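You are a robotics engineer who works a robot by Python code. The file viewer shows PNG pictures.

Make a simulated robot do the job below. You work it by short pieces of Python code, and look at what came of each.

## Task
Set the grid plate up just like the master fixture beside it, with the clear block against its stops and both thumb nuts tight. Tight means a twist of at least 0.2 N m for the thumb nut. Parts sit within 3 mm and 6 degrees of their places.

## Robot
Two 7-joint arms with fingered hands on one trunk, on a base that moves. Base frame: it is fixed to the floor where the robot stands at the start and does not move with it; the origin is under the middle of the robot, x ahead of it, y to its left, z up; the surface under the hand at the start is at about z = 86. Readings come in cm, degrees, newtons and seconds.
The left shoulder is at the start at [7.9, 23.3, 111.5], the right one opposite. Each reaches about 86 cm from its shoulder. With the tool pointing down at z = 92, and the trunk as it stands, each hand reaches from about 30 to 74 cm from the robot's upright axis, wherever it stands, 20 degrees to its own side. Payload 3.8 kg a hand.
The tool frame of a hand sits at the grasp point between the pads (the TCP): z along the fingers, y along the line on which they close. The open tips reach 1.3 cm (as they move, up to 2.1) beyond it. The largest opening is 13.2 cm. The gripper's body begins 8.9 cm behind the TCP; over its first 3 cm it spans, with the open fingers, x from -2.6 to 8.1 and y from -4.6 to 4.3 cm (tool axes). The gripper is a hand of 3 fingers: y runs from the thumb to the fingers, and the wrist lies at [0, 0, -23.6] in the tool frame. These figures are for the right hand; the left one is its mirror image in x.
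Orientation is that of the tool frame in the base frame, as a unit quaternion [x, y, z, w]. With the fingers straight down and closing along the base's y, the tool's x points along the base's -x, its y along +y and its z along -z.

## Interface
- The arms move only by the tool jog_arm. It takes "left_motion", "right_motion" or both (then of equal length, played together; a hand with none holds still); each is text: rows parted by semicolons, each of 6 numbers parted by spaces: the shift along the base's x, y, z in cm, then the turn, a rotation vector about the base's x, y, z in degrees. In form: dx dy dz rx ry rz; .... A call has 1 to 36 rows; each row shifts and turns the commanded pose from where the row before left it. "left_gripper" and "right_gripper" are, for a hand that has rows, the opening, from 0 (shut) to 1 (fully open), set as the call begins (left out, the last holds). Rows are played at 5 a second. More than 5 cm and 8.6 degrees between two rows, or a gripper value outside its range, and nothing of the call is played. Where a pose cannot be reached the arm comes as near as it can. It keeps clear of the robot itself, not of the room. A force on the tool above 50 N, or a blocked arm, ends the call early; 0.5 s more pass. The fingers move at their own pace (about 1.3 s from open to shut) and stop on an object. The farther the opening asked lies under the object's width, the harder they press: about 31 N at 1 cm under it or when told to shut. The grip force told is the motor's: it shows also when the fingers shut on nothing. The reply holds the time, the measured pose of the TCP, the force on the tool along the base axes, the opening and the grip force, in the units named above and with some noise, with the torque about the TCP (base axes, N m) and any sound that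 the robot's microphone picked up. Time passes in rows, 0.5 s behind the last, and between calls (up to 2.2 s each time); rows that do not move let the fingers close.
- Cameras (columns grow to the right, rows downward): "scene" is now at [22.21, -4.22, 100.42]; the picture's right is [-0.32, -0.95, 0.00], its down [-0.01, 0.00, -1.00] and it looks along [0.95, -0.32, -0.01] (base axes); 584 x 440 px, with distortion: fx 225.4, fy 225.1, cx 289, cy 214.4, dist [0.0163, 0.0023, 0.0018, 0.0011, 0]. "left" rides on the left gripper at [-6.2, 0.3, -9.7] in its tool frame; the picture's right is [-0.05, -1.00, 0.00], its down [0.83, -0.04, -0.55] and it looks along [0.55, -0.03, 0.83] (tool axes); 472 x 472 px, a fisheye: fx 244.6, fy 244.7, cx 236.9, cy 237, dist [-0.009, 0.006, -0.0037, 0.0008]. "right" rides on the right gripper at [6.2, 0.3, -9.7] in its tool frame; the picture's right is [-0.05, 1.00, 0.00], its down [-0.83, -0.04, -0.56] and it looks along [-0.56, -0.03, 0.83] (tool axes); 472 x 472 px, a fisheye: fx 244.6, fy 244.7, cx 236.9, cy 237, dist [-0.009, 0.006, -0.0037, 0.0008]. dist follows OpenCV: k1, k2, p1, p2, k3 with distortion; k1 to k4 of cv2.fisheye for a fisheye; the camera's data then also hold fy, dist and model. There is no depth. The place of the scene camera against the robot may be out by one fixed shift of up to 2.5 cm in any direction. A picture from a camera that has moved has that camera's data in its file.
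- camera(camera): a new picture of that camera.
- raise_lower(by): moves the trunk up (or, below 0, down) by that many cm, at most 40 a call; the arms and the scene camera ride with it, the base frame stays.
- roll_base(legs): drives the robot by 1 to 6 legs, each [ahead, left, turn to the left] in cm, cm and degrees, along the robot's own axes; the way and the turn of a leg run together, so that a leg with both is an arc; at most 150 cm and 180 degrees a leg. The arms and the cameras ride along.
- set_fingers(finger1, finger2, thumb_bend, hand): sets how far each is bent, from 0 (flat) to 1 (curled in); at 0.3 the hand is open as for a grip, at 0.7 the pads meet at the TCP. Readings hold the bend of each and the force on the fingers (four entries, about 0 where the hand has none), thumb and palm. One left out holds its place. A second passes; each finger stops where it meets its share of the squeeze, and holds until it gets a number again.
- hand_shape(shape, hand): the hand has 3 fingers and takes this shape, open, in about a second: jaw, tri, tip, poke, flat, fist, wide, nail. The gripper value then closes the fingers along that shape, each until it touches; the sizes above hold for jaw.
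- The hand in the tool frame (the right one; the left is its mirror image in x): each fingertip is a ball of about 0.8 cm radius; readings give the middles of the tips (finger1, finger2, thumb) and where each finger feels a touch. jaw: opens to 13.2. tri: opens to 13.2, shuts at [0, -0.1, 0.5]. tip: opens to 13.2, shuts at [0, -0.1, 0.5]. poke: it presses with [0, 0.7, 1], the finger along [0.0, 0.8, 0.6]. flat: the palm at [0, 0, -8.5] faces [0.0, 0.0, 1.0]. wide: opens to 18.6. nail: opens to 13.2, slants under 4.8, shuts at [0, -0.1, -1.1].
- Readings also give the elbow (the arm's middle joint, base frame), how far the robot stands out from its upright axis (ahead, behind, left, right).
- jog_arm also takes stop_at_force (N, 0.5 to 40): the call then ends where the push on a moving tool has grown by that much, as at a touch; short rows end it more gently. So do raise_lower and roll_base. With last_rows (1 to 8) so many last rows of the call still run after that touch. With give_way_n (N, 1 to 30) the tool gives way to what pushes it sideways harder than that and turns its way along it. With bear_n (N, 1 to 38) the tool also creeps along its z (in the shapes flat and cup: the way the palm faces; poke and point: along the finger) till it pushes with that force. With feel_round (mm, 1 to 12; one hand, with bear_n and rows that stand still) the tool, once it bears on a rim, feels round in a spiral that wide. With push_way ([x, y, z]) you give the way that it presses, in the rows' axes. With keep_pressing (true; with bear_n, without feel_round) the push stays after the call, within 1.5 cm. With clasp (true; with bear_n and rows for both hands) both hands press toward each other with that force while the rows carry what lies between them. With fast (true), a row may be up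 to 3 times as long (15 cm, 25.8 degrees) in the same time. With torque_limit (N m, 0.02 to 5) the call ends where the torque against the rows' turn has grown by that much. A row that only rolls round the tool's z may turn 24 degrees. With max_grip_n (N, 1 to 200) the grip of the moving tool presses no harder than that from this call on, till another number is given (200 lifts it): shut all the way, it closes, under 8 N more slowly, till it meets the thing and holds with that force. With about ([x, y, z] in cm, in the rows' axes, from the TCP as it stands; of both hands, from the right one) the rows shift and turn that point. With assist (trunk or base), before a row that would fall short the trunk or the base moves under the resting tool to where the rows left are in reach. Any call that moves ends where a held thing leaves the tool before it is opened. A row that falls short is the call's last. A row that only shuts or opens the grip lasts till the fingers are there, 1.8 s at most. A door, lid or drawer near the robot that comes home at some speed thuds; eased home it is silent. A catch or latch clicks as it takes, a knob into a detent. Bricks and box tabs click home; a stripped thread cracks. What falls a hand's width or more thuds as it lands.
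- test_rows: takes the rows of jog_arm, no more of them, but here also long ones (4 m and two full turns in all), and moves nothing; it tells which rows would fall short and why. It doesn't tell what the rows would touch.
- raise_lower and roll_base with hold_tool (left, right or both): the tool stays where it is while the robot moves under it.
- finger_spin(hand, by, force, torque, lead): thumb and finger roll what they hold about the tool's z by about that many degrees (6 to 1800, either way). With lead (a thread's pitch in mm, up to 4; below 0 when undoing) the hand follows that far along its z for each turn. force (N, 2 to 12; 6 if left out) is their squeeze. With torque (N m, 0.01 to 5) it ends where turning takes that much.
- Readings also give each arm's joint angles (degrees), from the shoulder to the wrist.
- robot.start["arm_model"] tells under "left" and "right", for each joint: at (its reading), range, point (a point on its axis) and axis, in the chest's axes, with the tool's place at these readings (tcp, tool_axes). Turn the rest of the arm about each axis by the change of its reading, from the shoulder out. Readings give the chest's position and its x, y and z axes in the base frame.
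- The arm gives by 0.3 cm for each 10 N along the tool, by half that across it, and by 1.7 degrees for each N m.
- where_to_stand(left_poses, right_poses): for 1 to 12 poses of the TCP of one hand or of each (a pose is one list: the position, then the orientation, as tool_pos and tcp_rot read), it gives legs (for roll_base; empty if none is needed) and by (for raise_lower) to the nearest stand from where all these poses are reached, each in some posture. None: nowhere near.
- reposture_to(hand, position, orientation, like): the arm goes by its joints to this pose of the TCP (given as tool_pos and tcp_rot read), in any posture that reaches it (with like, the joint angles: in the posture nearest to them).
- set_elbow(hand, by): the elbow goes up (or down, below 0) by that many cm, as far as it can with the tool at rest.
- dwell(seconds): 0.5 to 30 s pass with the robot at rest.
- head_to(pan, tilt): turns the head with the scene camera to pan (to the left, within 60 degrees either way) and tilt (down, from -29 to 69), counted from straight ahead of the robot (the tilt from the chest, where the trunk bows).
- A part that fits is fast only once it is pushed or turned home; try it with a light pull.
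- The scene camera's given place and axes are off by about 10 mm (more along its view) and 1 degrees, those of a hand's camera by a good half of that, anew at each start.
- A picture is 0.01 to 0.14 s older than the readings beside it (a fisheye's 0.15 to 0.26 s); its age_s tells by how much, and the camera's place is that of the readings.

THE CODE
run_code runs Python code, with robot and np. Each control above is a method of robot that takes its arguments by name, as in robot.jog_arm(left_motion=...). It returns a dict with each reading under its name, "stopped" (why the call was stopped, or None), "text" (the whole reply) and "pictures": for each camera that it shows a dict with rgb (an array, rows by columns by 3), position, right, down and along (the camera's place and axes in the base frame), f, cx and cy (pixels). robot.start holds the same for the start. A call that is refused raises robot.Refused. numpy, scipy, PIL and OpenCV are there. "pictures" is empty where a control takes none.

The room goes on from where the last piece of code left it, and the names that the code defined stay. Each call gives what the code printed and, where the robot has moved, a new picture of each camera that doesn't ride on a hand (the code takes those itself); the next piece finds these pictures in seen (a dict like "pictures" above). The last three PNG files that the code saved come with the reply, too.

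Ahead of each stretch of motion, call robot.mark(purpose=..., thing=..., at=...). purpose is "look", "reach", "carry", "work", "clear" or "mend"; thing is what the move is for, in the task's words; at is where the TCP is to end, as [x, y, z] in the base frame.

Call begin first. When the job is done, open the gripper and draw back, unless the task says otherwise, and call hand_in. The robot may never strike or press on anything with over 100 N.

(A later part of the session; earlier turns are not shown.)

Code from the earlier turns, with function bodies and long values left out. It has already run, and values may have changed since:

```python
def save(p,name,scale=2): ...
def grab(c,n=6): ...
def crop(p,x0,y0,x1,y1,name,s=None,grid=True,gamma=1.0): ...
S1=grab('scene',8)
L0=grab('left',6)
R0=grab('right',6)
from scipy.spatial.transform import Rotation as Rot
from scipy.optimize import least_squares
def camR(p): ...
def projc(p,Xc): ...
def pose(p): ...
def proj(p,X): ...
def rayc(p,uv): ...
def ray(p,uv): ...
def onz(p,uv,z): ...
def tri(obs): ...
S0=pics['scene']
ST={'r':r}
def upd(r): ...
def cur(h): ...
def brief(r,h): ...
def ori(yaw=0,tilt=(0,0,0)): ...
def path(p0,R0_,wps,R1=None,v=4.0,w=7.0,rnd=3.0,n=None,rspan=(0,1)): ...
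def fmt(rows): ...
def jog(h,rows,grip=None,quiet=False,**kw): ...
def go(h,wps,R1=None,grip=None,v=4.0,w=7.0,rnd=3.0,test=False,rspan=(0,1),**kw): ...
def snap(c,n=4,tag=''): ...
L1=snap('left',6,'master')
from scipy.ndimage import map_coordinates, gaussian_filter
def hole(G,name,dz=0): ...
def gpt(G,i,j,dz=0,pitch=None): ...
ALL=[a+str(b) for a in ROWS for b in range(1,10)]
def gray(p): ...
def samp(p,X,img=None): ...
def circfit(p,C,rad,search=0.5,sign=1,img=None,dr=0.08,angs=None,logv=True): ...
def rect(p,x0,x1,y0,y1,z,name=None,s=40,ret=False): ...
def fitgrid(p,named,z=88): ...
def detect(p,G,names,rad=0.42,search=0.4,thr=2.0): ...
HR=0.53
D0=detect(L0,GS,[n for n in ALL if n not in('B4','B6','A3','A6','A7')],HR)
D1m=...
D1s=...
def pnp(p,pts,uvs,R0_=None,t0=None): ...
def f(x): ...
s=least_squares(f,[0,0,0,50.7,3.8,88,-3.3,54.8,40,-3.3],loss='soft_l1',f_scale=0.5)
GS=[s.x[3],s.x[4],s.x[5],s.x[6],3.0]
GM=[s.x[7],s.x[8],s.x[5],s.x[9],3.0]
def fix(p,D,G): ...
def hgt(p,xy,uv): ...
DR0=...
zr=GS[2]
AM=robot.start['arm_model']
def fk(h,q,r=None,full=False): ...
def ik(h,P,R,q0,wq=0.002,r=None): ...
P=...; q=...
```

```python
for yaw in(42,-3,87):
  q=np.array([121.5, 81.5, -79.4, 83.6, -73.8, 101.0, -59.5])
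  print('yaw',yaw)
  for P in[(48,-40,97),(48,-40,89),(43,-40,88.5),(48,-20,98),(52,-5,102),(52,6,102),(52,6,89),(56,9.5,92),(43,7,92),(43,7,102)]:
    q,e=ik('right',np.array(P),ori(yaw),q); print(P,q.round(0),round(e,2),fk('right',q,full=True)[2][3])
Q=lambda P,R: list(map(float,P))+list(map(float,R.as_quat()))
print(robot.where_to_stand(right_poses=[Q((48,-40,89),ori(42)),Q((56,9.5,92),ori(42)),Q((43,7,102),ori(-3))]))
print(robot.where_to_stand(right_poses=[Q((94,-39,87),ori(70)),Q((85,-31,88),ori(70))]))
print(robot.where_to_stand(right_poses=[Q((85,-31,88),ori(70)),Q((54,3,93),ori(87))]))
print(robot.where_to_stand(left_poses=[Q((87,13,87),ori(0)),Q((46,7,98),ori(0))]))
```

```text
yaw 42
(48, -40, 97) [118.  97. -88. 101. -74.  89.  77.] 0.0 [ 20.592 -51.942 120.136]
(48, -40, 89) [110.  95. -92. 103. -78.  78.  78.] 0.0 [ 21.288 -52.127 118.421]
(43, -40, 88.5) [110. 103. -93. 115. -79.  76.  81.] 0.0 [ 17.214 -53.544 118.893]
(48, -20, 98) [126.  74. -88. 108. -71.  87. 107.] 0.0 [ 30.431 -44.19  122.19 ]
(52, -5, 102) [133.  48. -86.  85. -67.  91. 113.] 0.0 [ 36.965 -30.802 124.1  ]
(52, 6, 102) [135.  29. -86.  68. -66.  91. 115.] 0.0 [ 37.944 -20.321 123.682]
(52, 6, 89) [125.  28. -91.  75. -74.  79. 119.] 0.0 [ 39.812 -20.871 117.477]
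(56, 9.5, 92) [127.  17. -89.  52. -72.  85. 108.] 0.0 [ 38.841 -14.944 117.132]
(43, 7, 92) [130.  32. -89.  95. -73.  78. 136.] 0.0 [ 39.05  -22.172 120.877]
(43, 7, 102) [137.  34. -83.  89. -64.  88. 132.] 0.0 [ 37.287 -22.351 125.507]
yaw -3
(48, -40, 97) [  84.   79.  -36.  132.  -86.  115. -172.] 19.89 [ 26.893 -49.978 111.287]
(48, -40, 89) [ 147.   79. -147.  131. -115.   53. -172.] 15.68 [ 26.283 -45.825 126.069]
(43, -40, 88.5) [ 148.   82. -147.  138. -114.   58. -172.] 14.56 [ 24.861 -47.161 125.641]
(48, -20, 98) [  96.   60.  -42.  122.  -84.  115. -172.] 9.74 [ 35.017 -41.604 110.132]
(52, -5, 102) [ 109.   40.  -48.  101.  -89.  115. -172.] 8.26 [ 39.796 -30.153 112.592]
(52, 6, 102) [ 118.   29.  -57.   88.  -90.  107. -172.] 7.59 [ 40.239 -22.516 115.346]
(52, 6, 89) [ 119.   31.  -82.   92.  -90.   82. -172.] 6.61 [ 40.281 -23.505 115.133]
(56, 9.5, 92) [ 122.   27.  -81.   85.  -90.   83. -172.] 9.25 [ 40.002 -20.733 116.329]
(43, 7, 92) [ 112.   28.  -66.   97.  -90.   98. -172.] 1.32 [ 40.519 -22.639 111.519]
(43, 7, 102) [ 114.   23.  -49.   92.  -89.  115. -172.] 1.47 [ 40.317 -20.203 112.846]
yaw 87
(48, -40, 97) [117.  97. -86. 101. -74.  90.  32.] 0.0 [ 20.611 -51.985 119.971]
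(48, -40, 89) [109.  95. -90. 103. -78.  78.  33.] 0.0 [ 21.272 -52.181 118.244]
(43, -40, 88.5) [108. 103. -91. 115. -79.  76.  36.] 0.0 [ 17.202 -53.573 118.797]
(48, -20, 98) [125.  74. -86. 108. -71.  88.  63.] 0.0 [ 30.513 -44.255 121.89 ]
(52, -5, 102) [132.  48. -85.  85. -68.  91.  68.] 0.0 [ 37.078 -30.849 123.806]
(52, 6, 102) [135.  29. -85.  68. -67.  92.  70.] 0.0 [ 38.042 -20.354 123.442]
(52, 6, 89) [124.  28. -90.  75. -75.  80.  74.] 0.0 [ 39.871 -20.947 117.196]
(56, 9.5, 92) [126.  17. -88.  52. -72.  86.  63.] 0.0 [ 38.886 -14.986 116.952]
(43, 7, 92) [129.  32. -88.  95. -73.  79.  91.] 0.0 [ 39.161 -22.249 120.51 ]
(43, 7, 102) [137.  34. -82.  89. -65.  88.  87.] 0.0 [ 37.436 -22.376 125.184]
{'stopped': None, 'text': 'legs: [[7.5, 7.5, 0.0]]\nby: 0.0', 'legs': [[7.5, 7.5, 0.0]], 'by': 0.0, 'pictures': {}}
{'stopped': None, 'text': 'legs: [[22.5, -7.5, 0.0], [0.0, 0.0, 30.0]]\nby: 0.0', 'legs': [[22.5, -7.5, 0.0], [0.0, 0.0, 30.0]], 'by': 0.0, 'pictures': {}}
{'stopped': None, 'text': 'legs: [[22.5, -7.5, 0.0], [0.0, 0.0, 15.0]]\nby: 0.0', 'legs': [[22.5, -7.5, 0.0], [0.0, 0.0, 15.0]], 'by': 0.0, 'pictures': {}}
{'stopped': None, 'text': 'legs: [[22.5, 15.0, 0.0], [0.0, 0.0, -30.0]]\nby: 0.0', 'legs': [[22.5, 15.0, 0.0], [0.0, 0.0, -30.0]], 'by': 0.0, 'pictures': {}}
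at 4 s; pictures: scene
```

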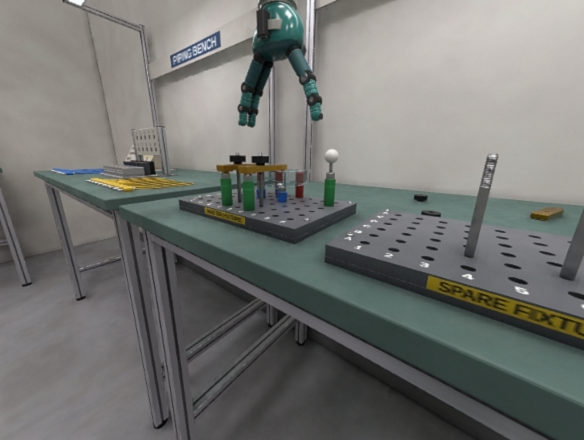

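```python
print(robot.where_to_stand(right_poses=[Q((48,-40,89),ori(42)),Q((56,9.5,92),ori(42)),Q((43,7,102),ori(42)),Q((43,7,92),ori(42))])['text'])
q0=np.array(ST['r']['right_joint angles'])
qT,e=ik('right',np.array((48,-40.3,100)),ori(42),np.array([118.,97,-85,101,-74,89,77])); print(qT,e)
for t in np.linspace(0,1,9):
    P,R,pts=fk('right',q0+(qT-q0)*t,full=True); print(round(t,2),P,R.as_matrix()[:,2],pts[3])
```

```text
legs: [[7.5, 7.5, 0.0]]
by: 0.0
[119.55   96.54  -84.644  98.39  -72.861  94.245  76.233] 8.789989629391129e-05
0.0 [ 41.044 -46.034 111.691] [-0.     0.001 -1.   ] [ 13.058 -50.965 126.012]
0.12 [ 40.757 -48.001 110.065] [ 0.019  0.025 -0.999] [ 12.07  -52.141 124.499]
0.25 [ 40.953 -48.982 107.967] [ 0.028  0.056 -0.998] [ 11.834 -53.106 122.788]
0.38 [ 41.656 -48.949 105.698] [ 0.029  0.085 -0.996] [ 12.339 -53.782 121.134]
0.5 [ 42.776 -47.997 103.562] [ 0.022  0.105 -0.994] [ 13.49  -54.109 119.778]
0.62 [ 44.143 -46.336 101.804] [ 0.011  0.111 -0.994] [ 15.124 -54.058 118.927]
0.75 [ 45.568 -44.266 100.584] [ 0.     0.096 -0.995] [ 17.019 -53.633 118.733]
0.88 [ 46.889 -42.136  99.975] [-0.005  0.059 -0.998] [ 18.923 -52.865 119.275]
1.0 [ 48.  -40.3 100. ] [ 0.  0. -1.] [ 20.575 -51.814 120.558]
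at 4 s; pictures: scene
```

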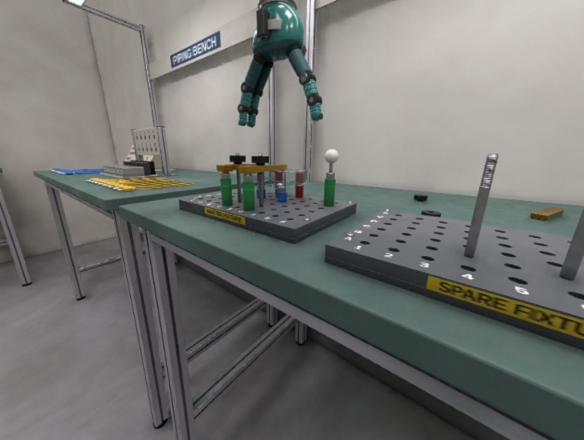

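```python
robot.mark(purpose="reach", thing="blue standoff", at=[48,-40.3,100])
upd(robot.head_to(pan=-17,tilt=0))
r=upd(robot.reposture_to(hand='right',position=[48,-40.3,100],orientation=list(map(float,ori(42).as_quat())),like=list(map(float,qT))))
brief(r,'right')
R1=snap('right',6,'rack hover'); S2=snap('scene',6)
save(R1,'a.png',2.5)
p,R=cur('right'); rows=np.r_[path(p,R,[(48,-40.3,89)],v=4.9),path((48,-40.3,89),R,[(48.5,-41,100),(56,9.5,100),(56,9.5,92),(52,6,89),(43,7,92),(43,7,102)],v=4.9,rnd=0.1)]
print(len(rows),robot.test_rows(right_motion=fmt(rows))['text'])
```

```text
t 10.0 stopped: None | pos [ 48.03 -40.3   99.98] z [ 0.001  0.003 -1.   ] y [-0.667  0.745  0.001] | F [-0.8, -0.6, 0.2] T [-0.04, -0.01, 0.02] | w 13.2 g 0.0 | J [114.7, 96.1, -79.2, 97.9, -73.5, 95.2, 76.4]
26 every row is in reach
right fingertips at the last pose, as now bent (base frame): [[37.2, 11.7, 101.5], [38.9, 13.3, 101.5], [48.0, 1.5, 101.6]]
at 10 s; pictures: scene, a.png
```

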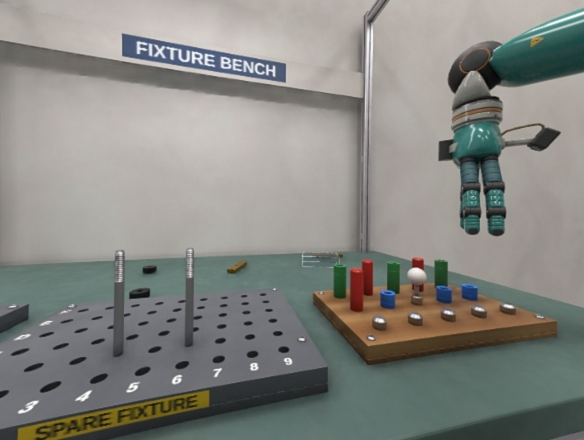

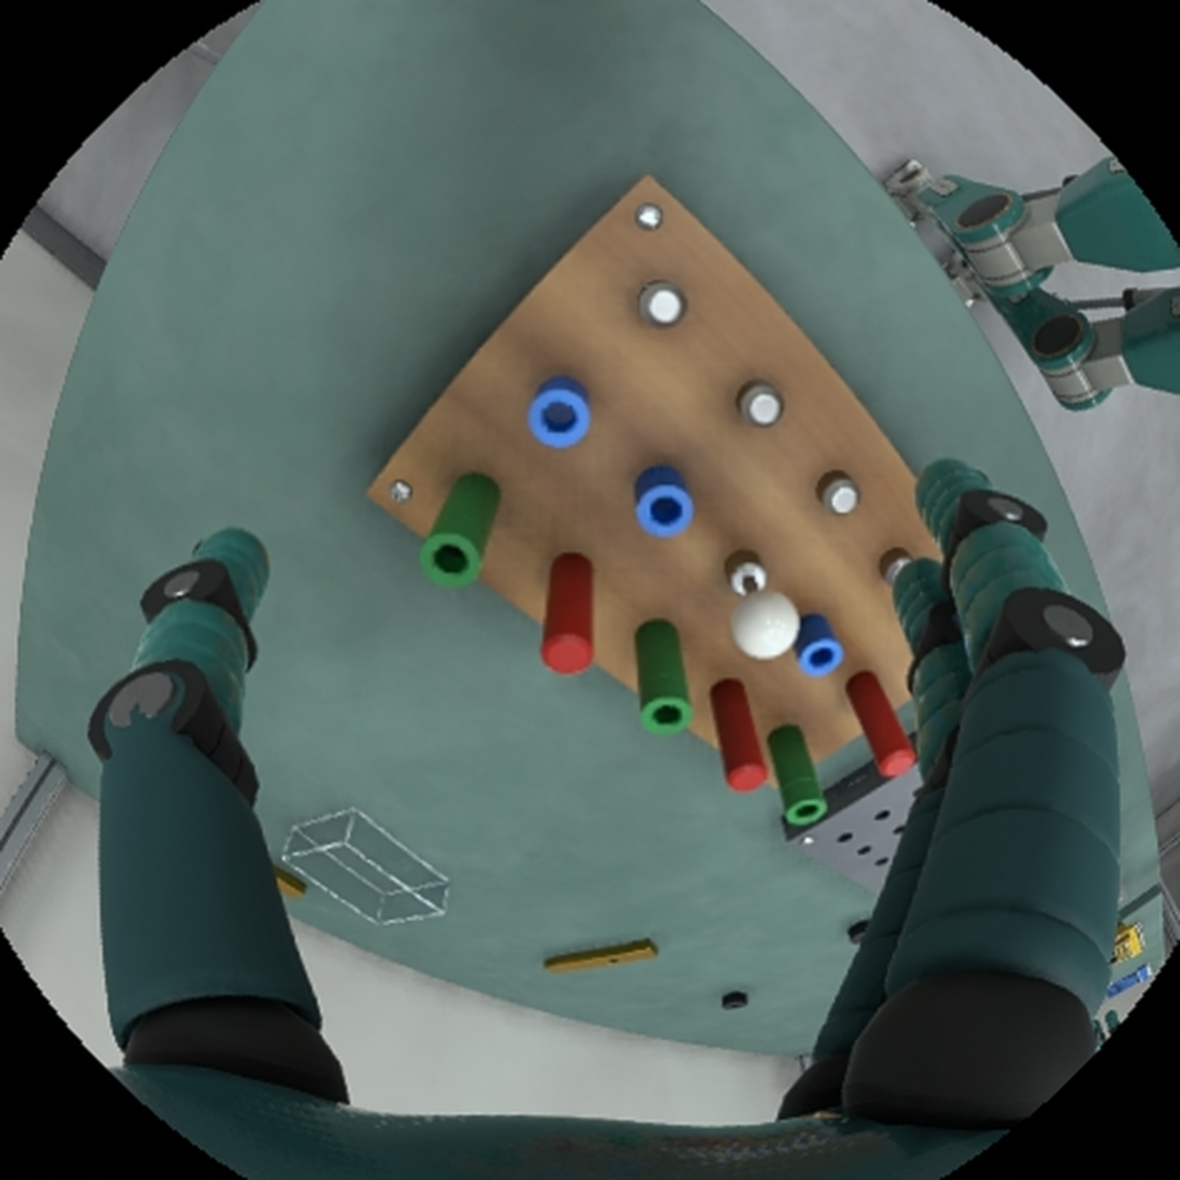

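```python
def rpt(K,row,k,dz=0):
    a=np.radians(K[3]); pt=K[4]; u=(row-1)*pt; v=(k-3)*pt
    return np.array([K[0]+u*np.cos(a)-v*np.sin(a),K[1]+u*np.sin(a)+v*np.cos(a),K[2]+dz])
RK=[48.3,-30.5,87.7,-3,5.0]
PART={'b1':(1,1,2.0),'b2':(1,2,2.0),'b4':(1,4,2.0),'g1':(2,1,5.0),'g3':(2,3,5.0),'g5':(2,5,5.0),'r2':(2,2,6.0),'r4':(2,4,6.0),'r5':(1,5,6.0)}
def ring(p,uv,z,kind,search=0.3):
    X=onz(p,[uv],z)[0]; fl=p['fl']
    if kind=='b': b,sc,lo=circfit(p,X,0.54,search,1,fl[...,1]+fl[...,2])
    elif kind=='g': b,sc,lo=circfit(p,X,0.54,search,1,fl[...,1])
    return proj(p,b)[0],sc,lo
O1={};O0={}
for n,uv in {'b1':(223.5,166.3),'b2':(265.7,203.3),'b4':(328.3,261.5),'g1':(180,223.3),'g3':(266.4,285.3),'g5':(322.5,323.5)}.items():
    u,sc,lo=ring(R1,uv,87.7+PART[n][2],n[0]); O1[n]=u; print(n,u,sc,lo)
for n,uv in {'b1':(275,192),'b2':(309.5,194),'g1':(274.5,234),'g3':(341,235)}.items():
    u,sc,lo=ring(R0,uv,87.7+PART[n][2],n[0]); O0[n]=u; print(n,u,sc,lo)
# mount (nominal) from given data
def mount(p):
    Rt=p['tR'].as_matrix(); return Rt.T@camR(p), Rt.T@(np.array(p['position'])-p['tp'])
for p in(R0,R1,L0,L1): print(mount(p)[1],Rot.from_matrix(mount(p)[0]).as_rotvec(degrees=True))
crop(R1,130,55,400,345,'a.png')
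crop(R1,40,200,130,290,'b.png')
crop(R1,345,170,435,280,'c.png')
```

```text
b1 [223.321 166.431] 11.727131 10.769146
b2 [265.785 203.676] 12.12456 10.954032
b4 [328.075 262.264] 11.549045 10.10396
g1 [179.696 223.332] 7.944313 7.1589103
g3 [266.439 285.46 ] 7.975194 7.308097
g5 [322.312 323.945] 7.178215 6.1739254
b1 [275.631 192.605] 10.327463 9.874813
b2 [309.972 194.14 ] 10.10145 9.210803
g1 [274.999 234.523] 7.0179 6.70701
g3 [341.118 235.606] 6.8636427 6.1908526
[ 6.12   0.518 -9.648] [-25.968 -27.382  89.992]
[ 6.159  0.434 -9.795] [-26.068 -27.103  89.906]
[-6.191  0.221 -9.673] [-25.888  27.154 -90.025]
[-6.28   0.21  -9.773] [-25.815  27.178 -89.972]
at 10 s; pictures: a.png, b.png, c.png
```

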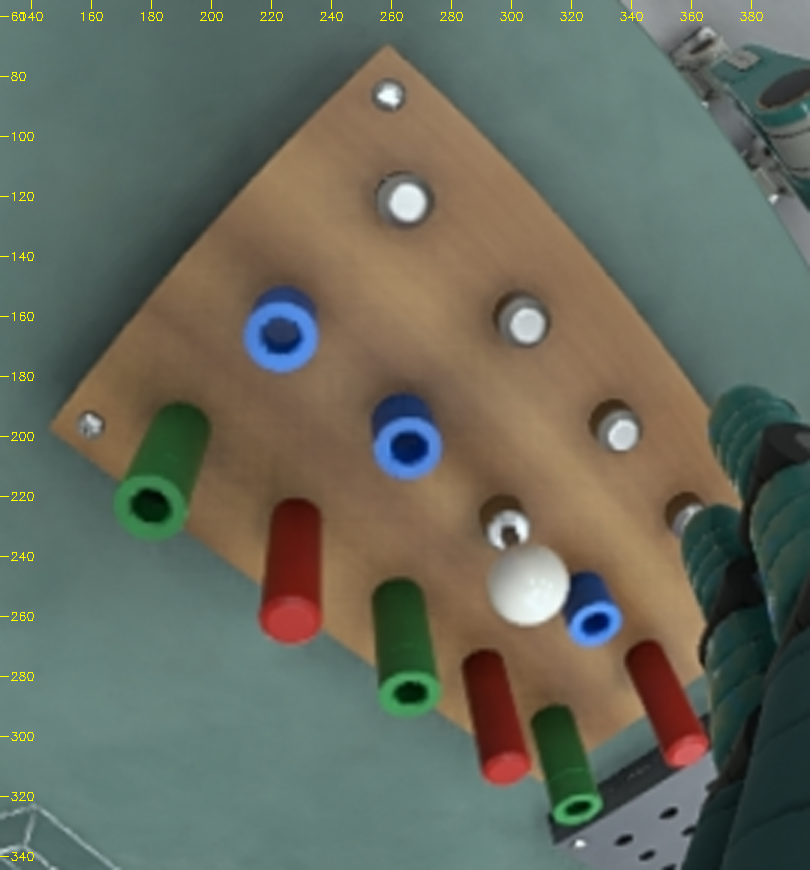

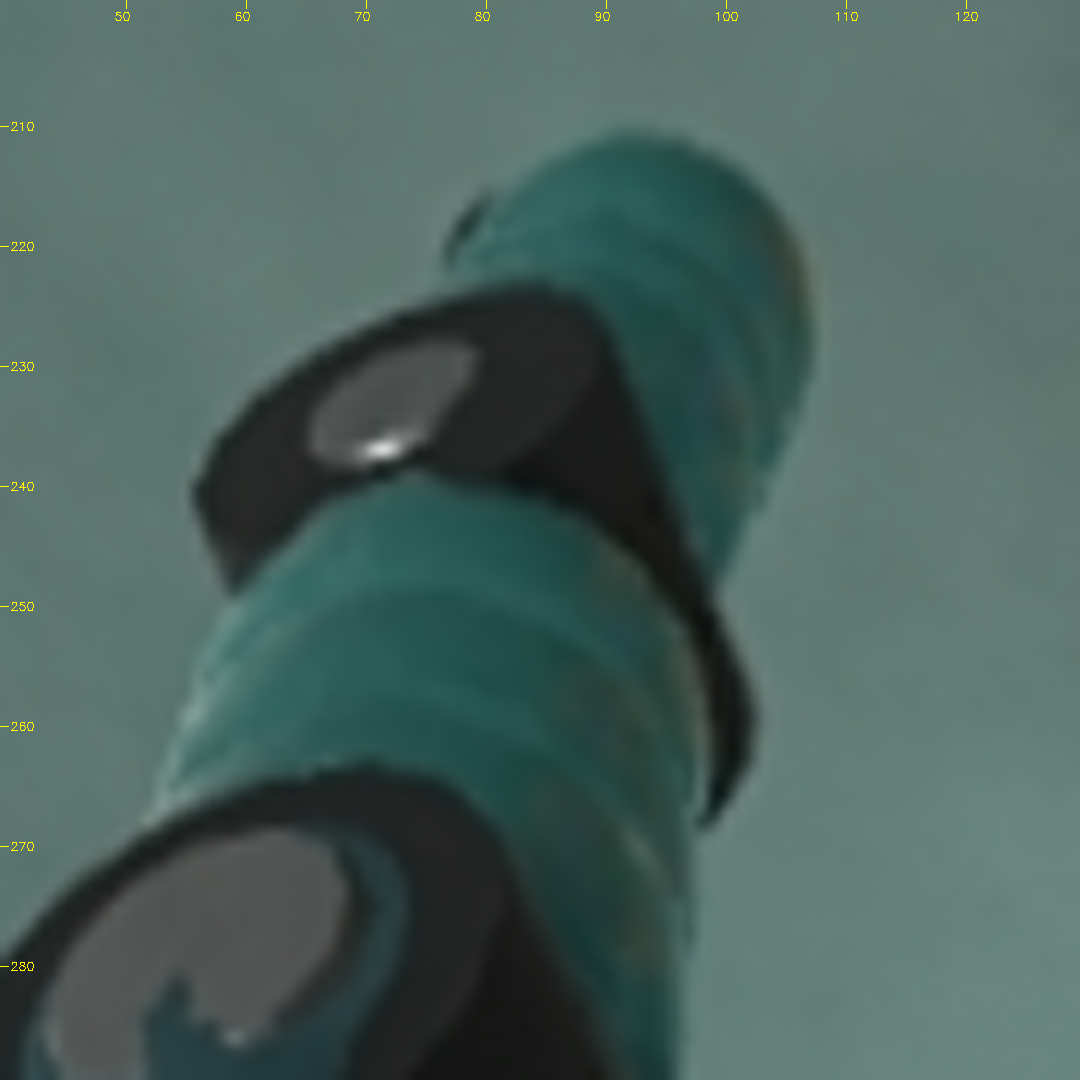

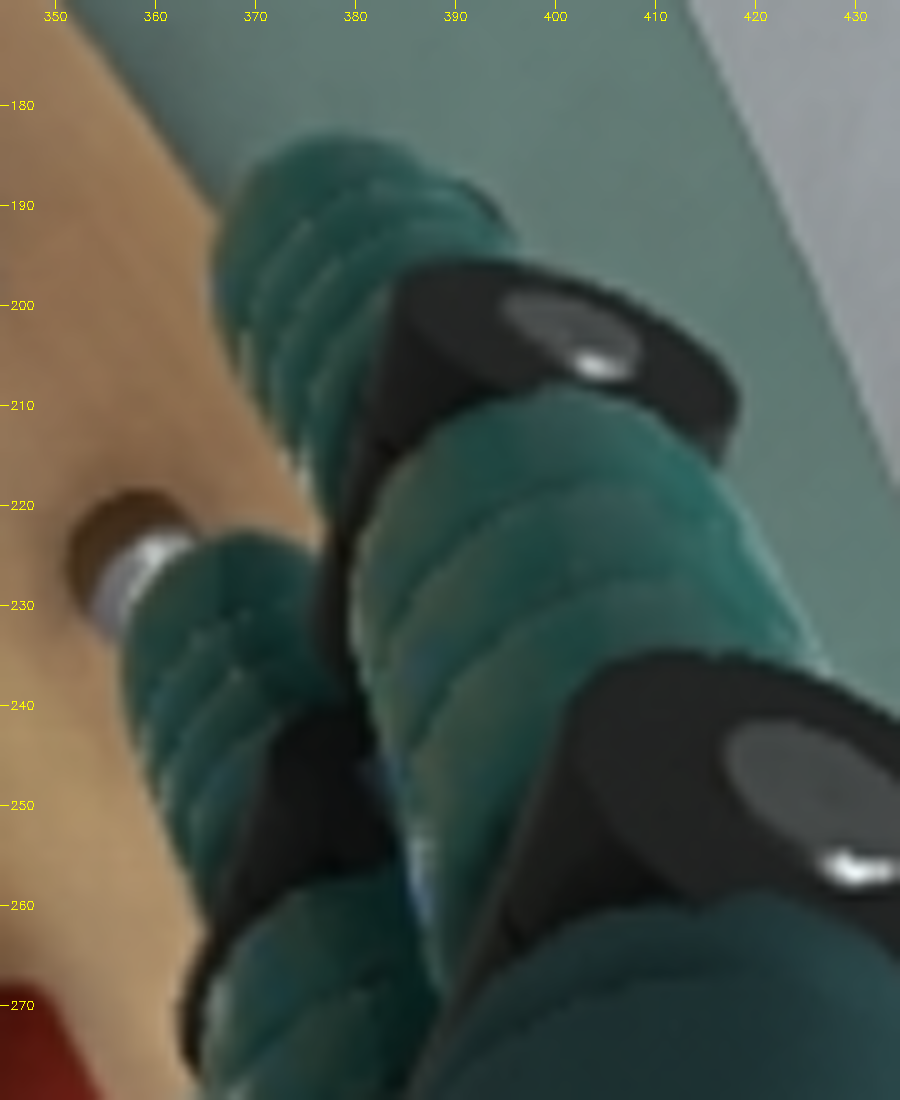

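```python
# edge points on fingertip balls, by radial search in image
def edgepts(p,c,r0,angs,img,half=4):
    out=[]
    for a in np.radians(angs):
        d=np.array([np.cos(a),-np.sin(a)]); rr=np.arange(r0-half,r0+half,0.1)
        P=np.array(c)+rr[:,None]*d
        v=np.stack([map_coordinates(img[...,k],[P[:,1],P[:,0]],order=3,mode='nearest') for k in range(3)],1)
        g=np.linalg.norm(v[6:]-v[:-6],axis=1); k=g.argmax()+3; out.append(P[k])
    return np.array(out)
TIPOBS=[]
for p in(R0,R1):
    TIPOBS.append((p,2,edgepts(p,(93,226),15,np.arange(-5,125,12),p['fl'],3)))
    TIPOBS.append((p,0,edgepts(p,(380,198),15,np.arange(75,190,12),p['fl'],3)))
    TIPOBS.append((p,1,edgepts(p,(370,237),14,np.arange(75,190,12),p['fl'],3)))
print(R0['tips'],R1['tips'])
NOM_R=Rot.from_matrix(np.array([mount(p)[0] for p in(R0,R1)])).mean().as_matrix(); NOM_t=np.array([6.2,0.3,-9.7])
DR1=detect(R1,fitgrid(R1,{'F9':(337.5,334.5),'E9':(352.5,325.5),'F8':(345.5,340)}),['F9','E9','F8','E8'],HR,0.3,1.0); print(DR1)
BV=[dict(p=R0,rack=O0,plate=DR0),dict(p=R1,rack=O1,plate=DR1)]
def BA(BV,TIPOBS,verbose=True,sp=0.06,sr=0.12,fixpitch=None):
    nv=len(BV)
    def unpack(x):
        Rm=NOM_R@Rot.from_rotvec(x[:3],degrees=True).as_matrix(); tm=NOM_t+x[3:6]
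        return Rm,tm,list(x[6:10])+[5*x[14]],list(x[10:14])+[3*x[14]],x[15]
    def vp(x,i,Rm,tm):
        p=BV[i]['p']; e=x[16+6*i:22+6*i]; Rt=(Rot.from_rotvec(e[:3],degrees=True)*p['tR']).as_matrix()
        return Rt@Rm,p['tp']+e[3:]+Rt@tm
    def f(x,parts=False):
        Rm,tm,K,G,rt=unpack(x); o=[]; oo=[]
        for i,b in enumerate(BV):
            R,t=vp(x,i,Rm,tm); p=b['p']
            if b.get('rack'):
                X=np.array([rpt(K,*PART[n][:2],PART[n][2]*x[14]) for n in b['rack']]); o.append((projc(p,(X-t)@R)-np.array(list(b['rack'].values()))).ravel()/0.4)
            if b.get('plate'):
                X=np.array([hole(G,n) for n in b['plate']]); o.append((projc(p,(X-t)@R)-np.array(list(b['plate'].values()))).ravel()/0.2)
        for p,k,E in TIPOBS:
            c=Rm.T@(p['tips'][k]-tm); d=np.linalg.norm(c); v=rayc(p,E)
            oo.append((np.arccos(np.clip(v@c/d,-1,1))*d-rt)/0.06/np.sqrt(len(E)/2.5))
        e=x[16:].reshape(-1,6)
        pr=np.r_[(e[:,:3]/sr).ravel(),(e[:,3:]/sp).ravel(),x[:3]/0.6,x[3:6]/0.5,(x[14]-1)/(0.02 if fixpitch is None else 1e-5),(x[15]-0.83)/0.04]
        if parts: return np.concatenate(o),np.concatenate(oo),pr
        return np.concatenate(o+oo+[pr])
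    x0=np.r_[np.zeros(6),RK[:4],GS[:4],1,0.83,np.zeros(6*nv)]
    s=least_squares(f,x0,loss='soft_l1',f_scale=2)
    Rm,tm,K,G,rt=unpack(s.x); sd=np.sqrt(np.diag(np.linalg.inv(s.jac.T@s.jac)))
    if verbose:
        a,b,c=f(s.x,True); print('rms',np.sqrt(np.mean(a**2)),np.sqrt(np.mean(b**2)),'mount',s.x[:6],'sd',sd[:6]); print('rack',np.array(K),sd[6:10],'\nplate',np.array(G),sd[10:15],'rt',rt); print(s.x[16:].reshape(-1,6))
    return Rm,tm,K,G,[vp(s.x,i,Rm,tm) for i in range(nv)]
MR,Mt,K,G,vps=BA(BV,TIPOBS)
print(rpt(K,1,1,2))
a=[robot.camera(camera='right')['pictures']['right']['position'] for i in range(3)]; print(a)
```

```text
[[ 1.28  7.33  0.61]
 [-1.23  7.32  0.42]
 [-0.02 -7.46  0.49]] [[ 1.28  7.33  0.61]
 [-1.23  7.32  0.42]
 [-0.02 -7.46  0.49]]
{'F9': array([337.727, 334.622]), 'E9': array([352.553, 325.691]), 'F8': array([345.102, 339.821]), 'E8': array([359.019, 331.567])}
rms 0.5890511797998912 0.6992911323121108 mount [-0.106  0.418 -1.189 -0.527  0.103  0.355] sd [0.184 0.222 0.179 0.049 0.064 0.081]
rack [ 49.313 -30.811  87.982  -2.697   4.996] [0.114 0.155 0.282 0.26 ] 
plate [51.491  3.132 88.265 -2.709  2.998] [0.226 0.529 0.334 0.285 0.01 ] rt 0.7901425552275718
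[[ 0.016 -0.11  -0.137  0.052 -0.007  0.035]
 [-0.115  0.083  0.105 -0.052  0.007 -0.035]]
[ 48.843 -40.793  89.982]
[array([ 43.14, -44.11, 109.76]), array([ 43.14, -44.11, 109.76]), array([ 43.14, -44.11, 109.76])]
at 10 s; pictures: none, as the robot has not moved
```

```python
robot.mark(purpose="reach", thing="blue standoff", at=[48.84,-40.79,89.6])
r=go('right',[(48.84,-40.79,97),(48.84,-40.79,93.5)],ori(42),grip=3.6/13.2,v=2.0)
print(r['right_fingertips'],r['right_bend'])
R2=snap('right',6,'b1 near'); S3=snap('scene',6)
save(R2,'a.png',2.5); crop(S3,400,130,584,360,'b.png')
```

```text
t 11.7 stopped: None | pos [ 48.94 -40.71  93.34] z [-0.007 -0.005 -1.   ] y [-0.67   0.742  0.001] | F [-0.2, -0.6, 0.2] T [0.0, 0.0, -0.04] | w 4.88 g 0.3 | J [107.4, 94.8, -81.3, 98.9, -76.8, 86.4, 75.9]
   >> right joints allow a turn about the tool's z of: [90.0, -240.0]
[[1.23, 2.82, 0.59], [-1.22, 2.84, 0.56], [0.01, -3.81, 0.51]] [0.58, 0.58, 0.53]
at 12 s; pictures: scene, a.png, b.png
```

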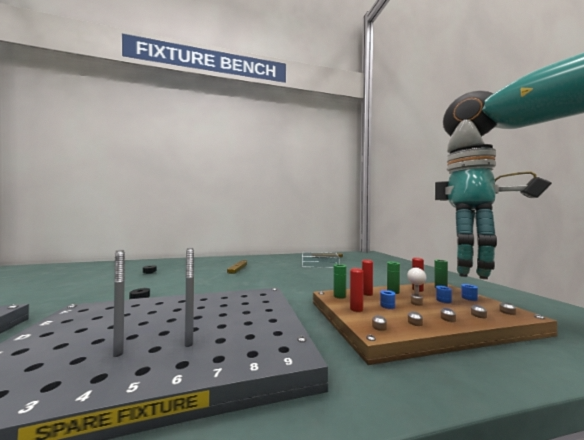

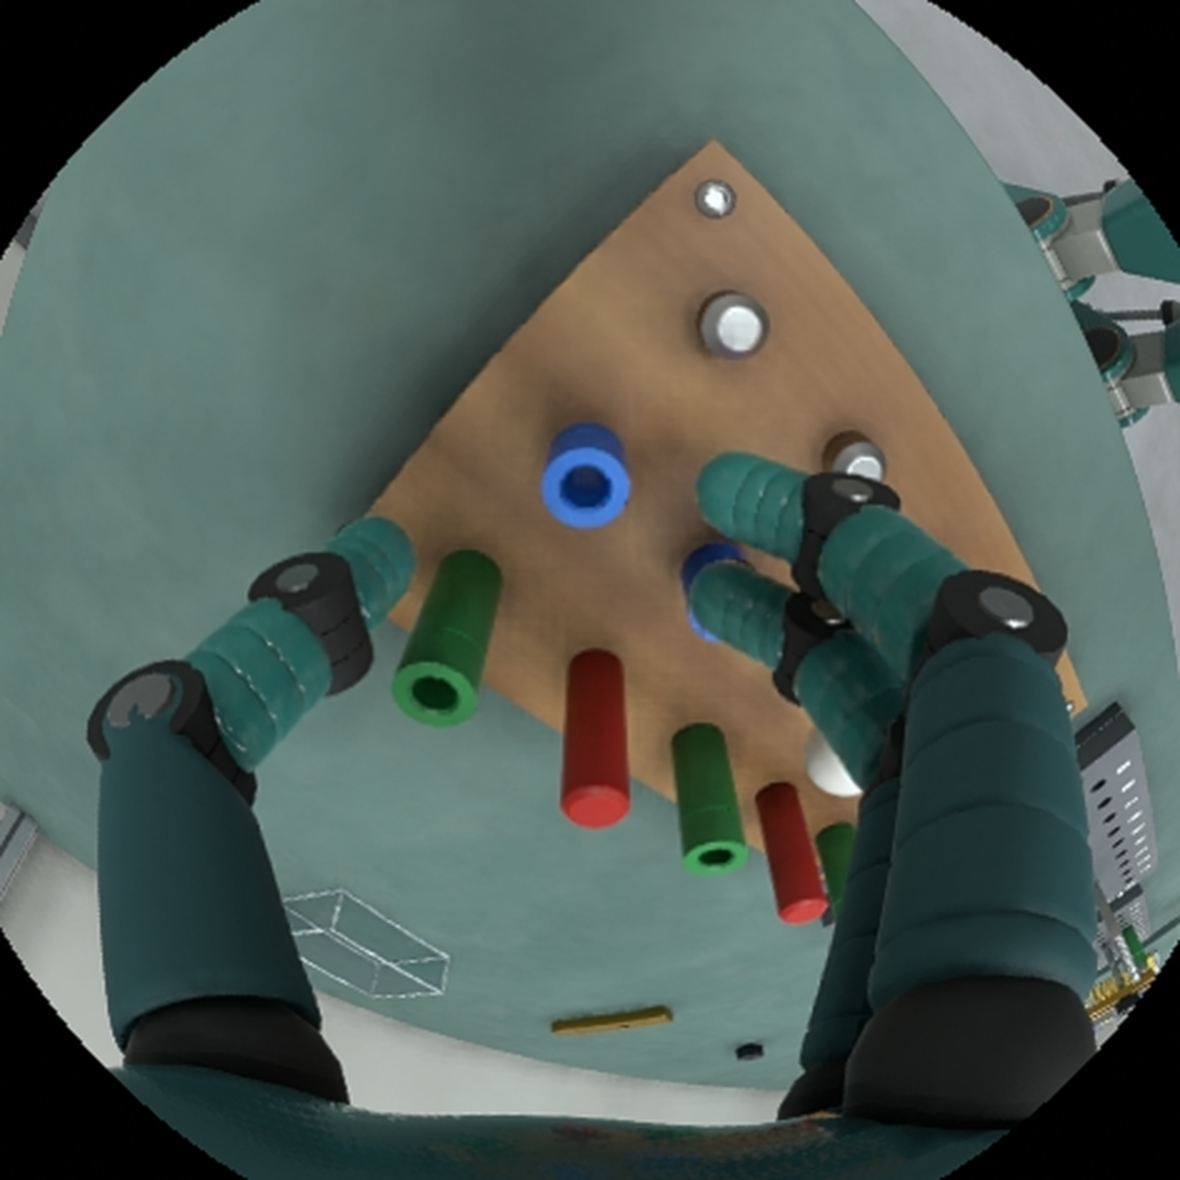

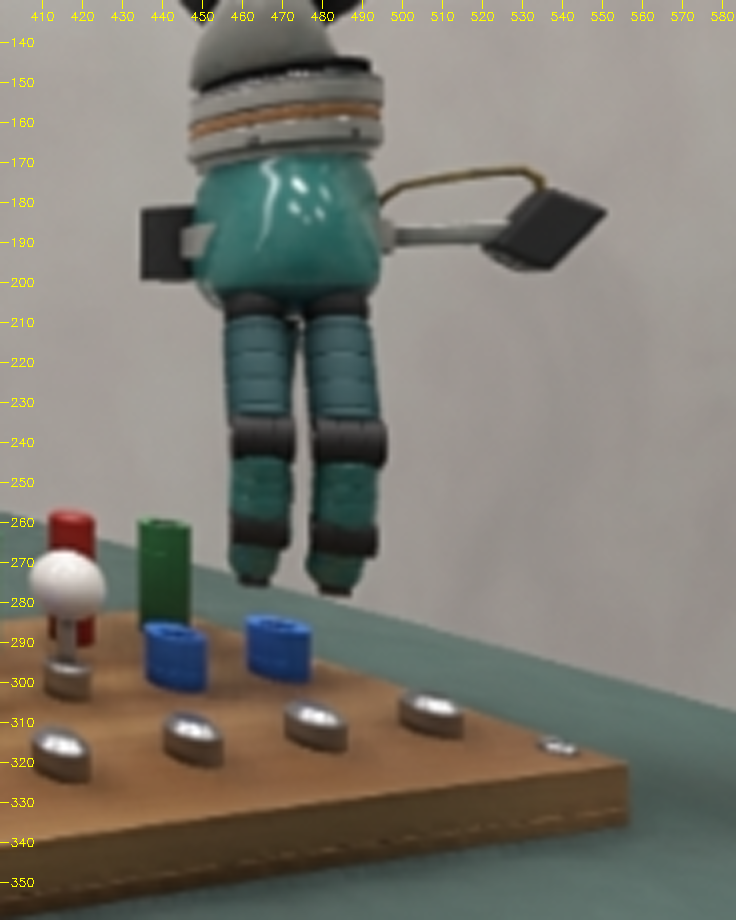

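```python
rr=robot.camera(camera='right'); print(rr['text'], rr.keys())
R2b=grab('right',6); print(R2b['position'],R2['position'])
save(R2b,'a.png',2.5)
```

```text
taken dict_keys(['stopped', 'text', 'taken', 'pictures'])
[ 44.05 -44.49 103.21] [ 44.05 -44.49 103.21]
at 12 s; pictures: a.png
```

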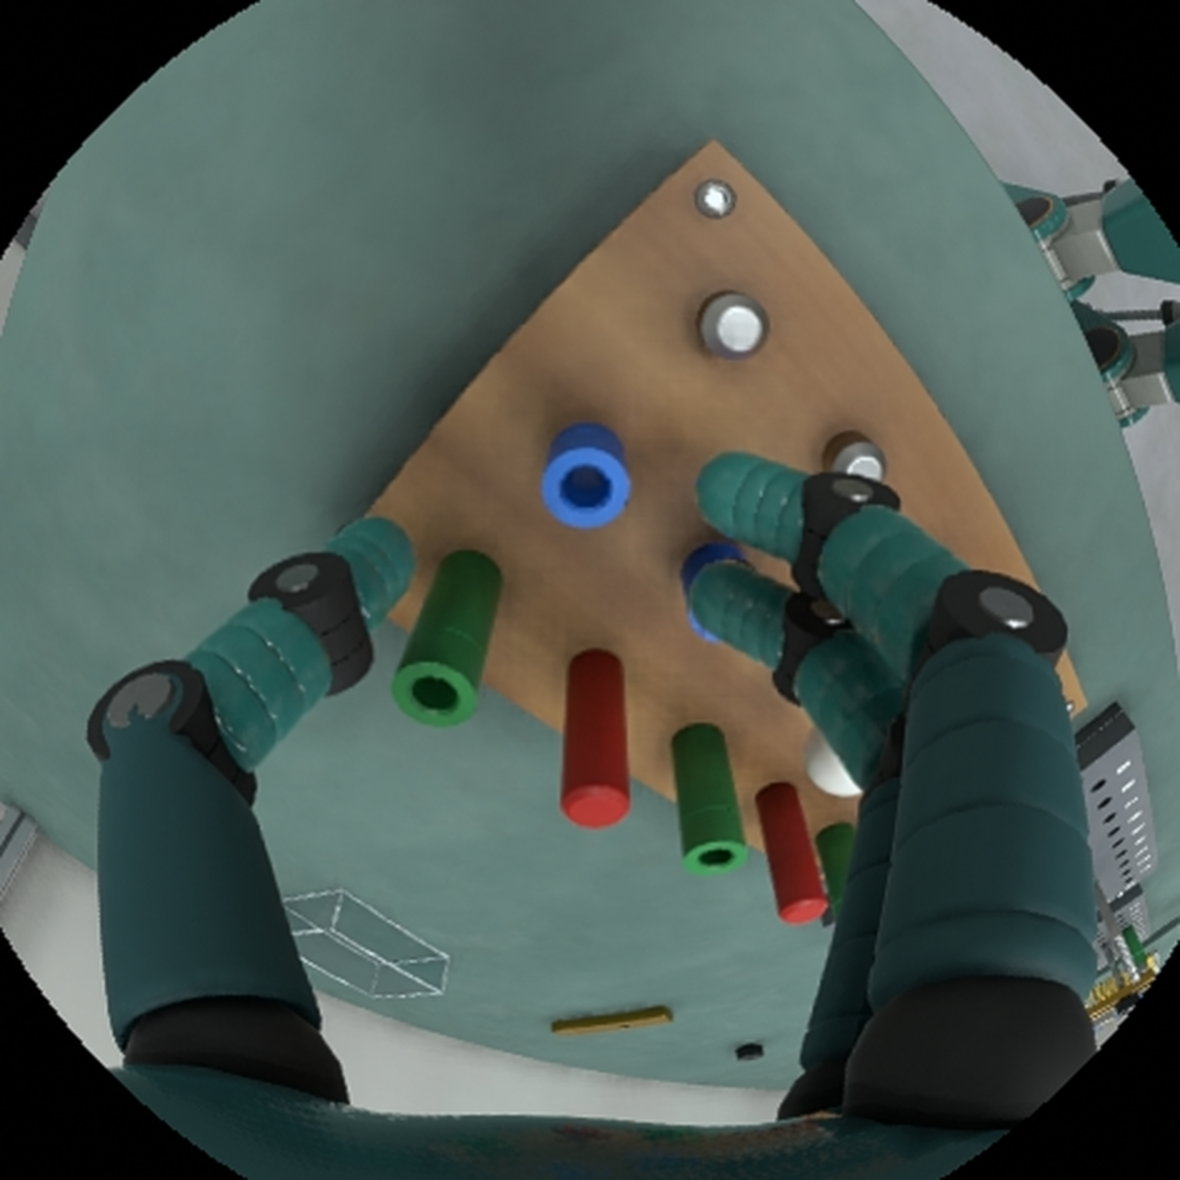

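```python
def toolx(p,uv,x):
    v=rayc(p,uv)@MR.T; return Mt+v*((x-Mt[0])/v[:,0])[:,None]
print('open thumb',toolx(R1,[(57,278),(72,233)],1.05),toolx(R1,[(93,226)],0))
print('open f1',toolx(R1,[(427,250),(401.5,202.5)],2.25),toolx(R1,[(380,198)],1.2))
print('now thumb',toolx(R2,[(54,279.5),(119,231)],1.05),toolx(R2,[(150,222)],0))
print('now f1',toolx(R2,[(402,243),(341,196)],2.25),toolx(R2,[(296,197)],1.2), toolx(R2,[(292,239)],-1.2))
def setpose(p,MR_=None,Mt_=None):
    Rt=p['tR'].as_matrix(); p['Rc']=Rt@MR; p['tc']=p['tp']+Rt@Mt
def rackobs(p,names,K,search=0.35):
    o={}
    for n in names:
        X=rpt(K,*PART[n]); u,sc,lo=ring(p,proj(p,X)[0],X[2],n[0],search)
        if lo>3: o[n]=u
    return o
setpose(R2); O2=rackobs(R2,['b1','g1','g3'],K); print(O2,[proj(R2,rpt(K,*PART[n]))[0] for n in O2])
BV.append(dict(p=R2,rack=O2))
MR,Mt,K,G,vps=BA(BV,TIPOBS); print(rpt(K,1,1,2))
```

```text
open thumb [[ 1.05  -5.8   -4.69 ]
 [ 1.05  -6.935 -1.862]] [[ 0.    -7.481  0.463]]
open f1 [[ 2.25   5.571 -5.099]
 [ 2.25   6.555 -2.129]] [[1.2   7.305 0.5  ]]
now thumb [[ 1.05  -5.895 -4.774]
 [ 1.05  -4.429 -1.847]] [[ 0.    -4.085  0.602]]
now f1 [[ 2.25   4.838 -4.719]
 [ 2.25   4.008 -1.751]] [[1.2   2.856 0.402]] [[-1.2    2.924  0.61 ]]
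{'b1': array([233.859, 194.542]), 'g1': array([173.515, 277.167]), 'g3': array([285.882, 342.585])} [array([233.581, 193.634]), array([172.06 , 277.261]), array([285.919, 343.036])]
rms 0.5816734762474408 0.697016620030507 mount [-0.074  0.451 -1.208 -0.53   0.096  0.351] sd [0.165 0.203 0.178 0.047 0.059 0.08 ]
rack [ 49.371 -30.691  87.796  -2.64    5.027] [0.082 0.12  0.183 0.241] 
plate [51.535  3.468 88.085 -2.665  3.016] [0.196 0.406 0.231 0.275 0.008] rt 0.7906899970811756
[[ 0.028 -0.121 -0.115  0.053  0.003  0.04 ]
 [-0.129  0.074  0.105 -0.031  0.039 -0.058]
 [-0.007  0.006 -0.007 -0.018 -0.043  0.014]]
[ 48.908 -40.735  89.796]
at 12 s; pictures: none, as the robot has not moved
```

```python
def pieces(r,h='right'): print('tips',r[h+'_fingertips'],'ff',r[h+'_finger forces'],'bend',r[h+'_bend'])
pieces(ST['r'])
Rg=ori(42); T=rpt(K,1,1,1.75)-0.18*Rg.as_matrix()[:,1]; print(T)
r=go('right',[T+[0,0,0.1]],Rg,v=1.0,stop_at_force=4)
pieces(r)
R3=snap('right',6,'b1 at'); S4=snap('scene',6)
crop(R3,100,120,400,360,'a.png'); crop(S4,400,190,560,350,'b.png')
```

```text
tips [[1.23, 2.82, 0.59], [-1.22, 2.84, 0.56], [0.01, -3.81, 0.51]] ff [0.0, 0.1, 0.0, 0.0, 0.1, 0.1] bend [0.58, 0.58, 0.53]
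[ 49.028 -40.869  89.546]
t 13.8 stopped: None | pos [ 48.9  -40.85  89.77] z [ 0.004 -0.    -1.   ] y [-0.67   0.742 -0.003] | F [0.3, -0.2, -0.1] T [-0.01, 0.04, 0.01] | w 3.5 g 0.1 | J [103.2, 94.6, -82.4, 100.1, -78.6, 80.6, 76.2]
   >> right joints allow a turn about the tool's z of: [90.0, -240.0]
tips [[1.12, 2.63, 0.48], [-1.14, 2.56, 0.57], [-0.02, -2.67, 0.4]] ff [0.0, 0.0, 0.0, 0.0, 0.0, 0.1] bend [0.59, 0.59, 0.59]
at 14 s; pictures: scene, a.png, b.png
```

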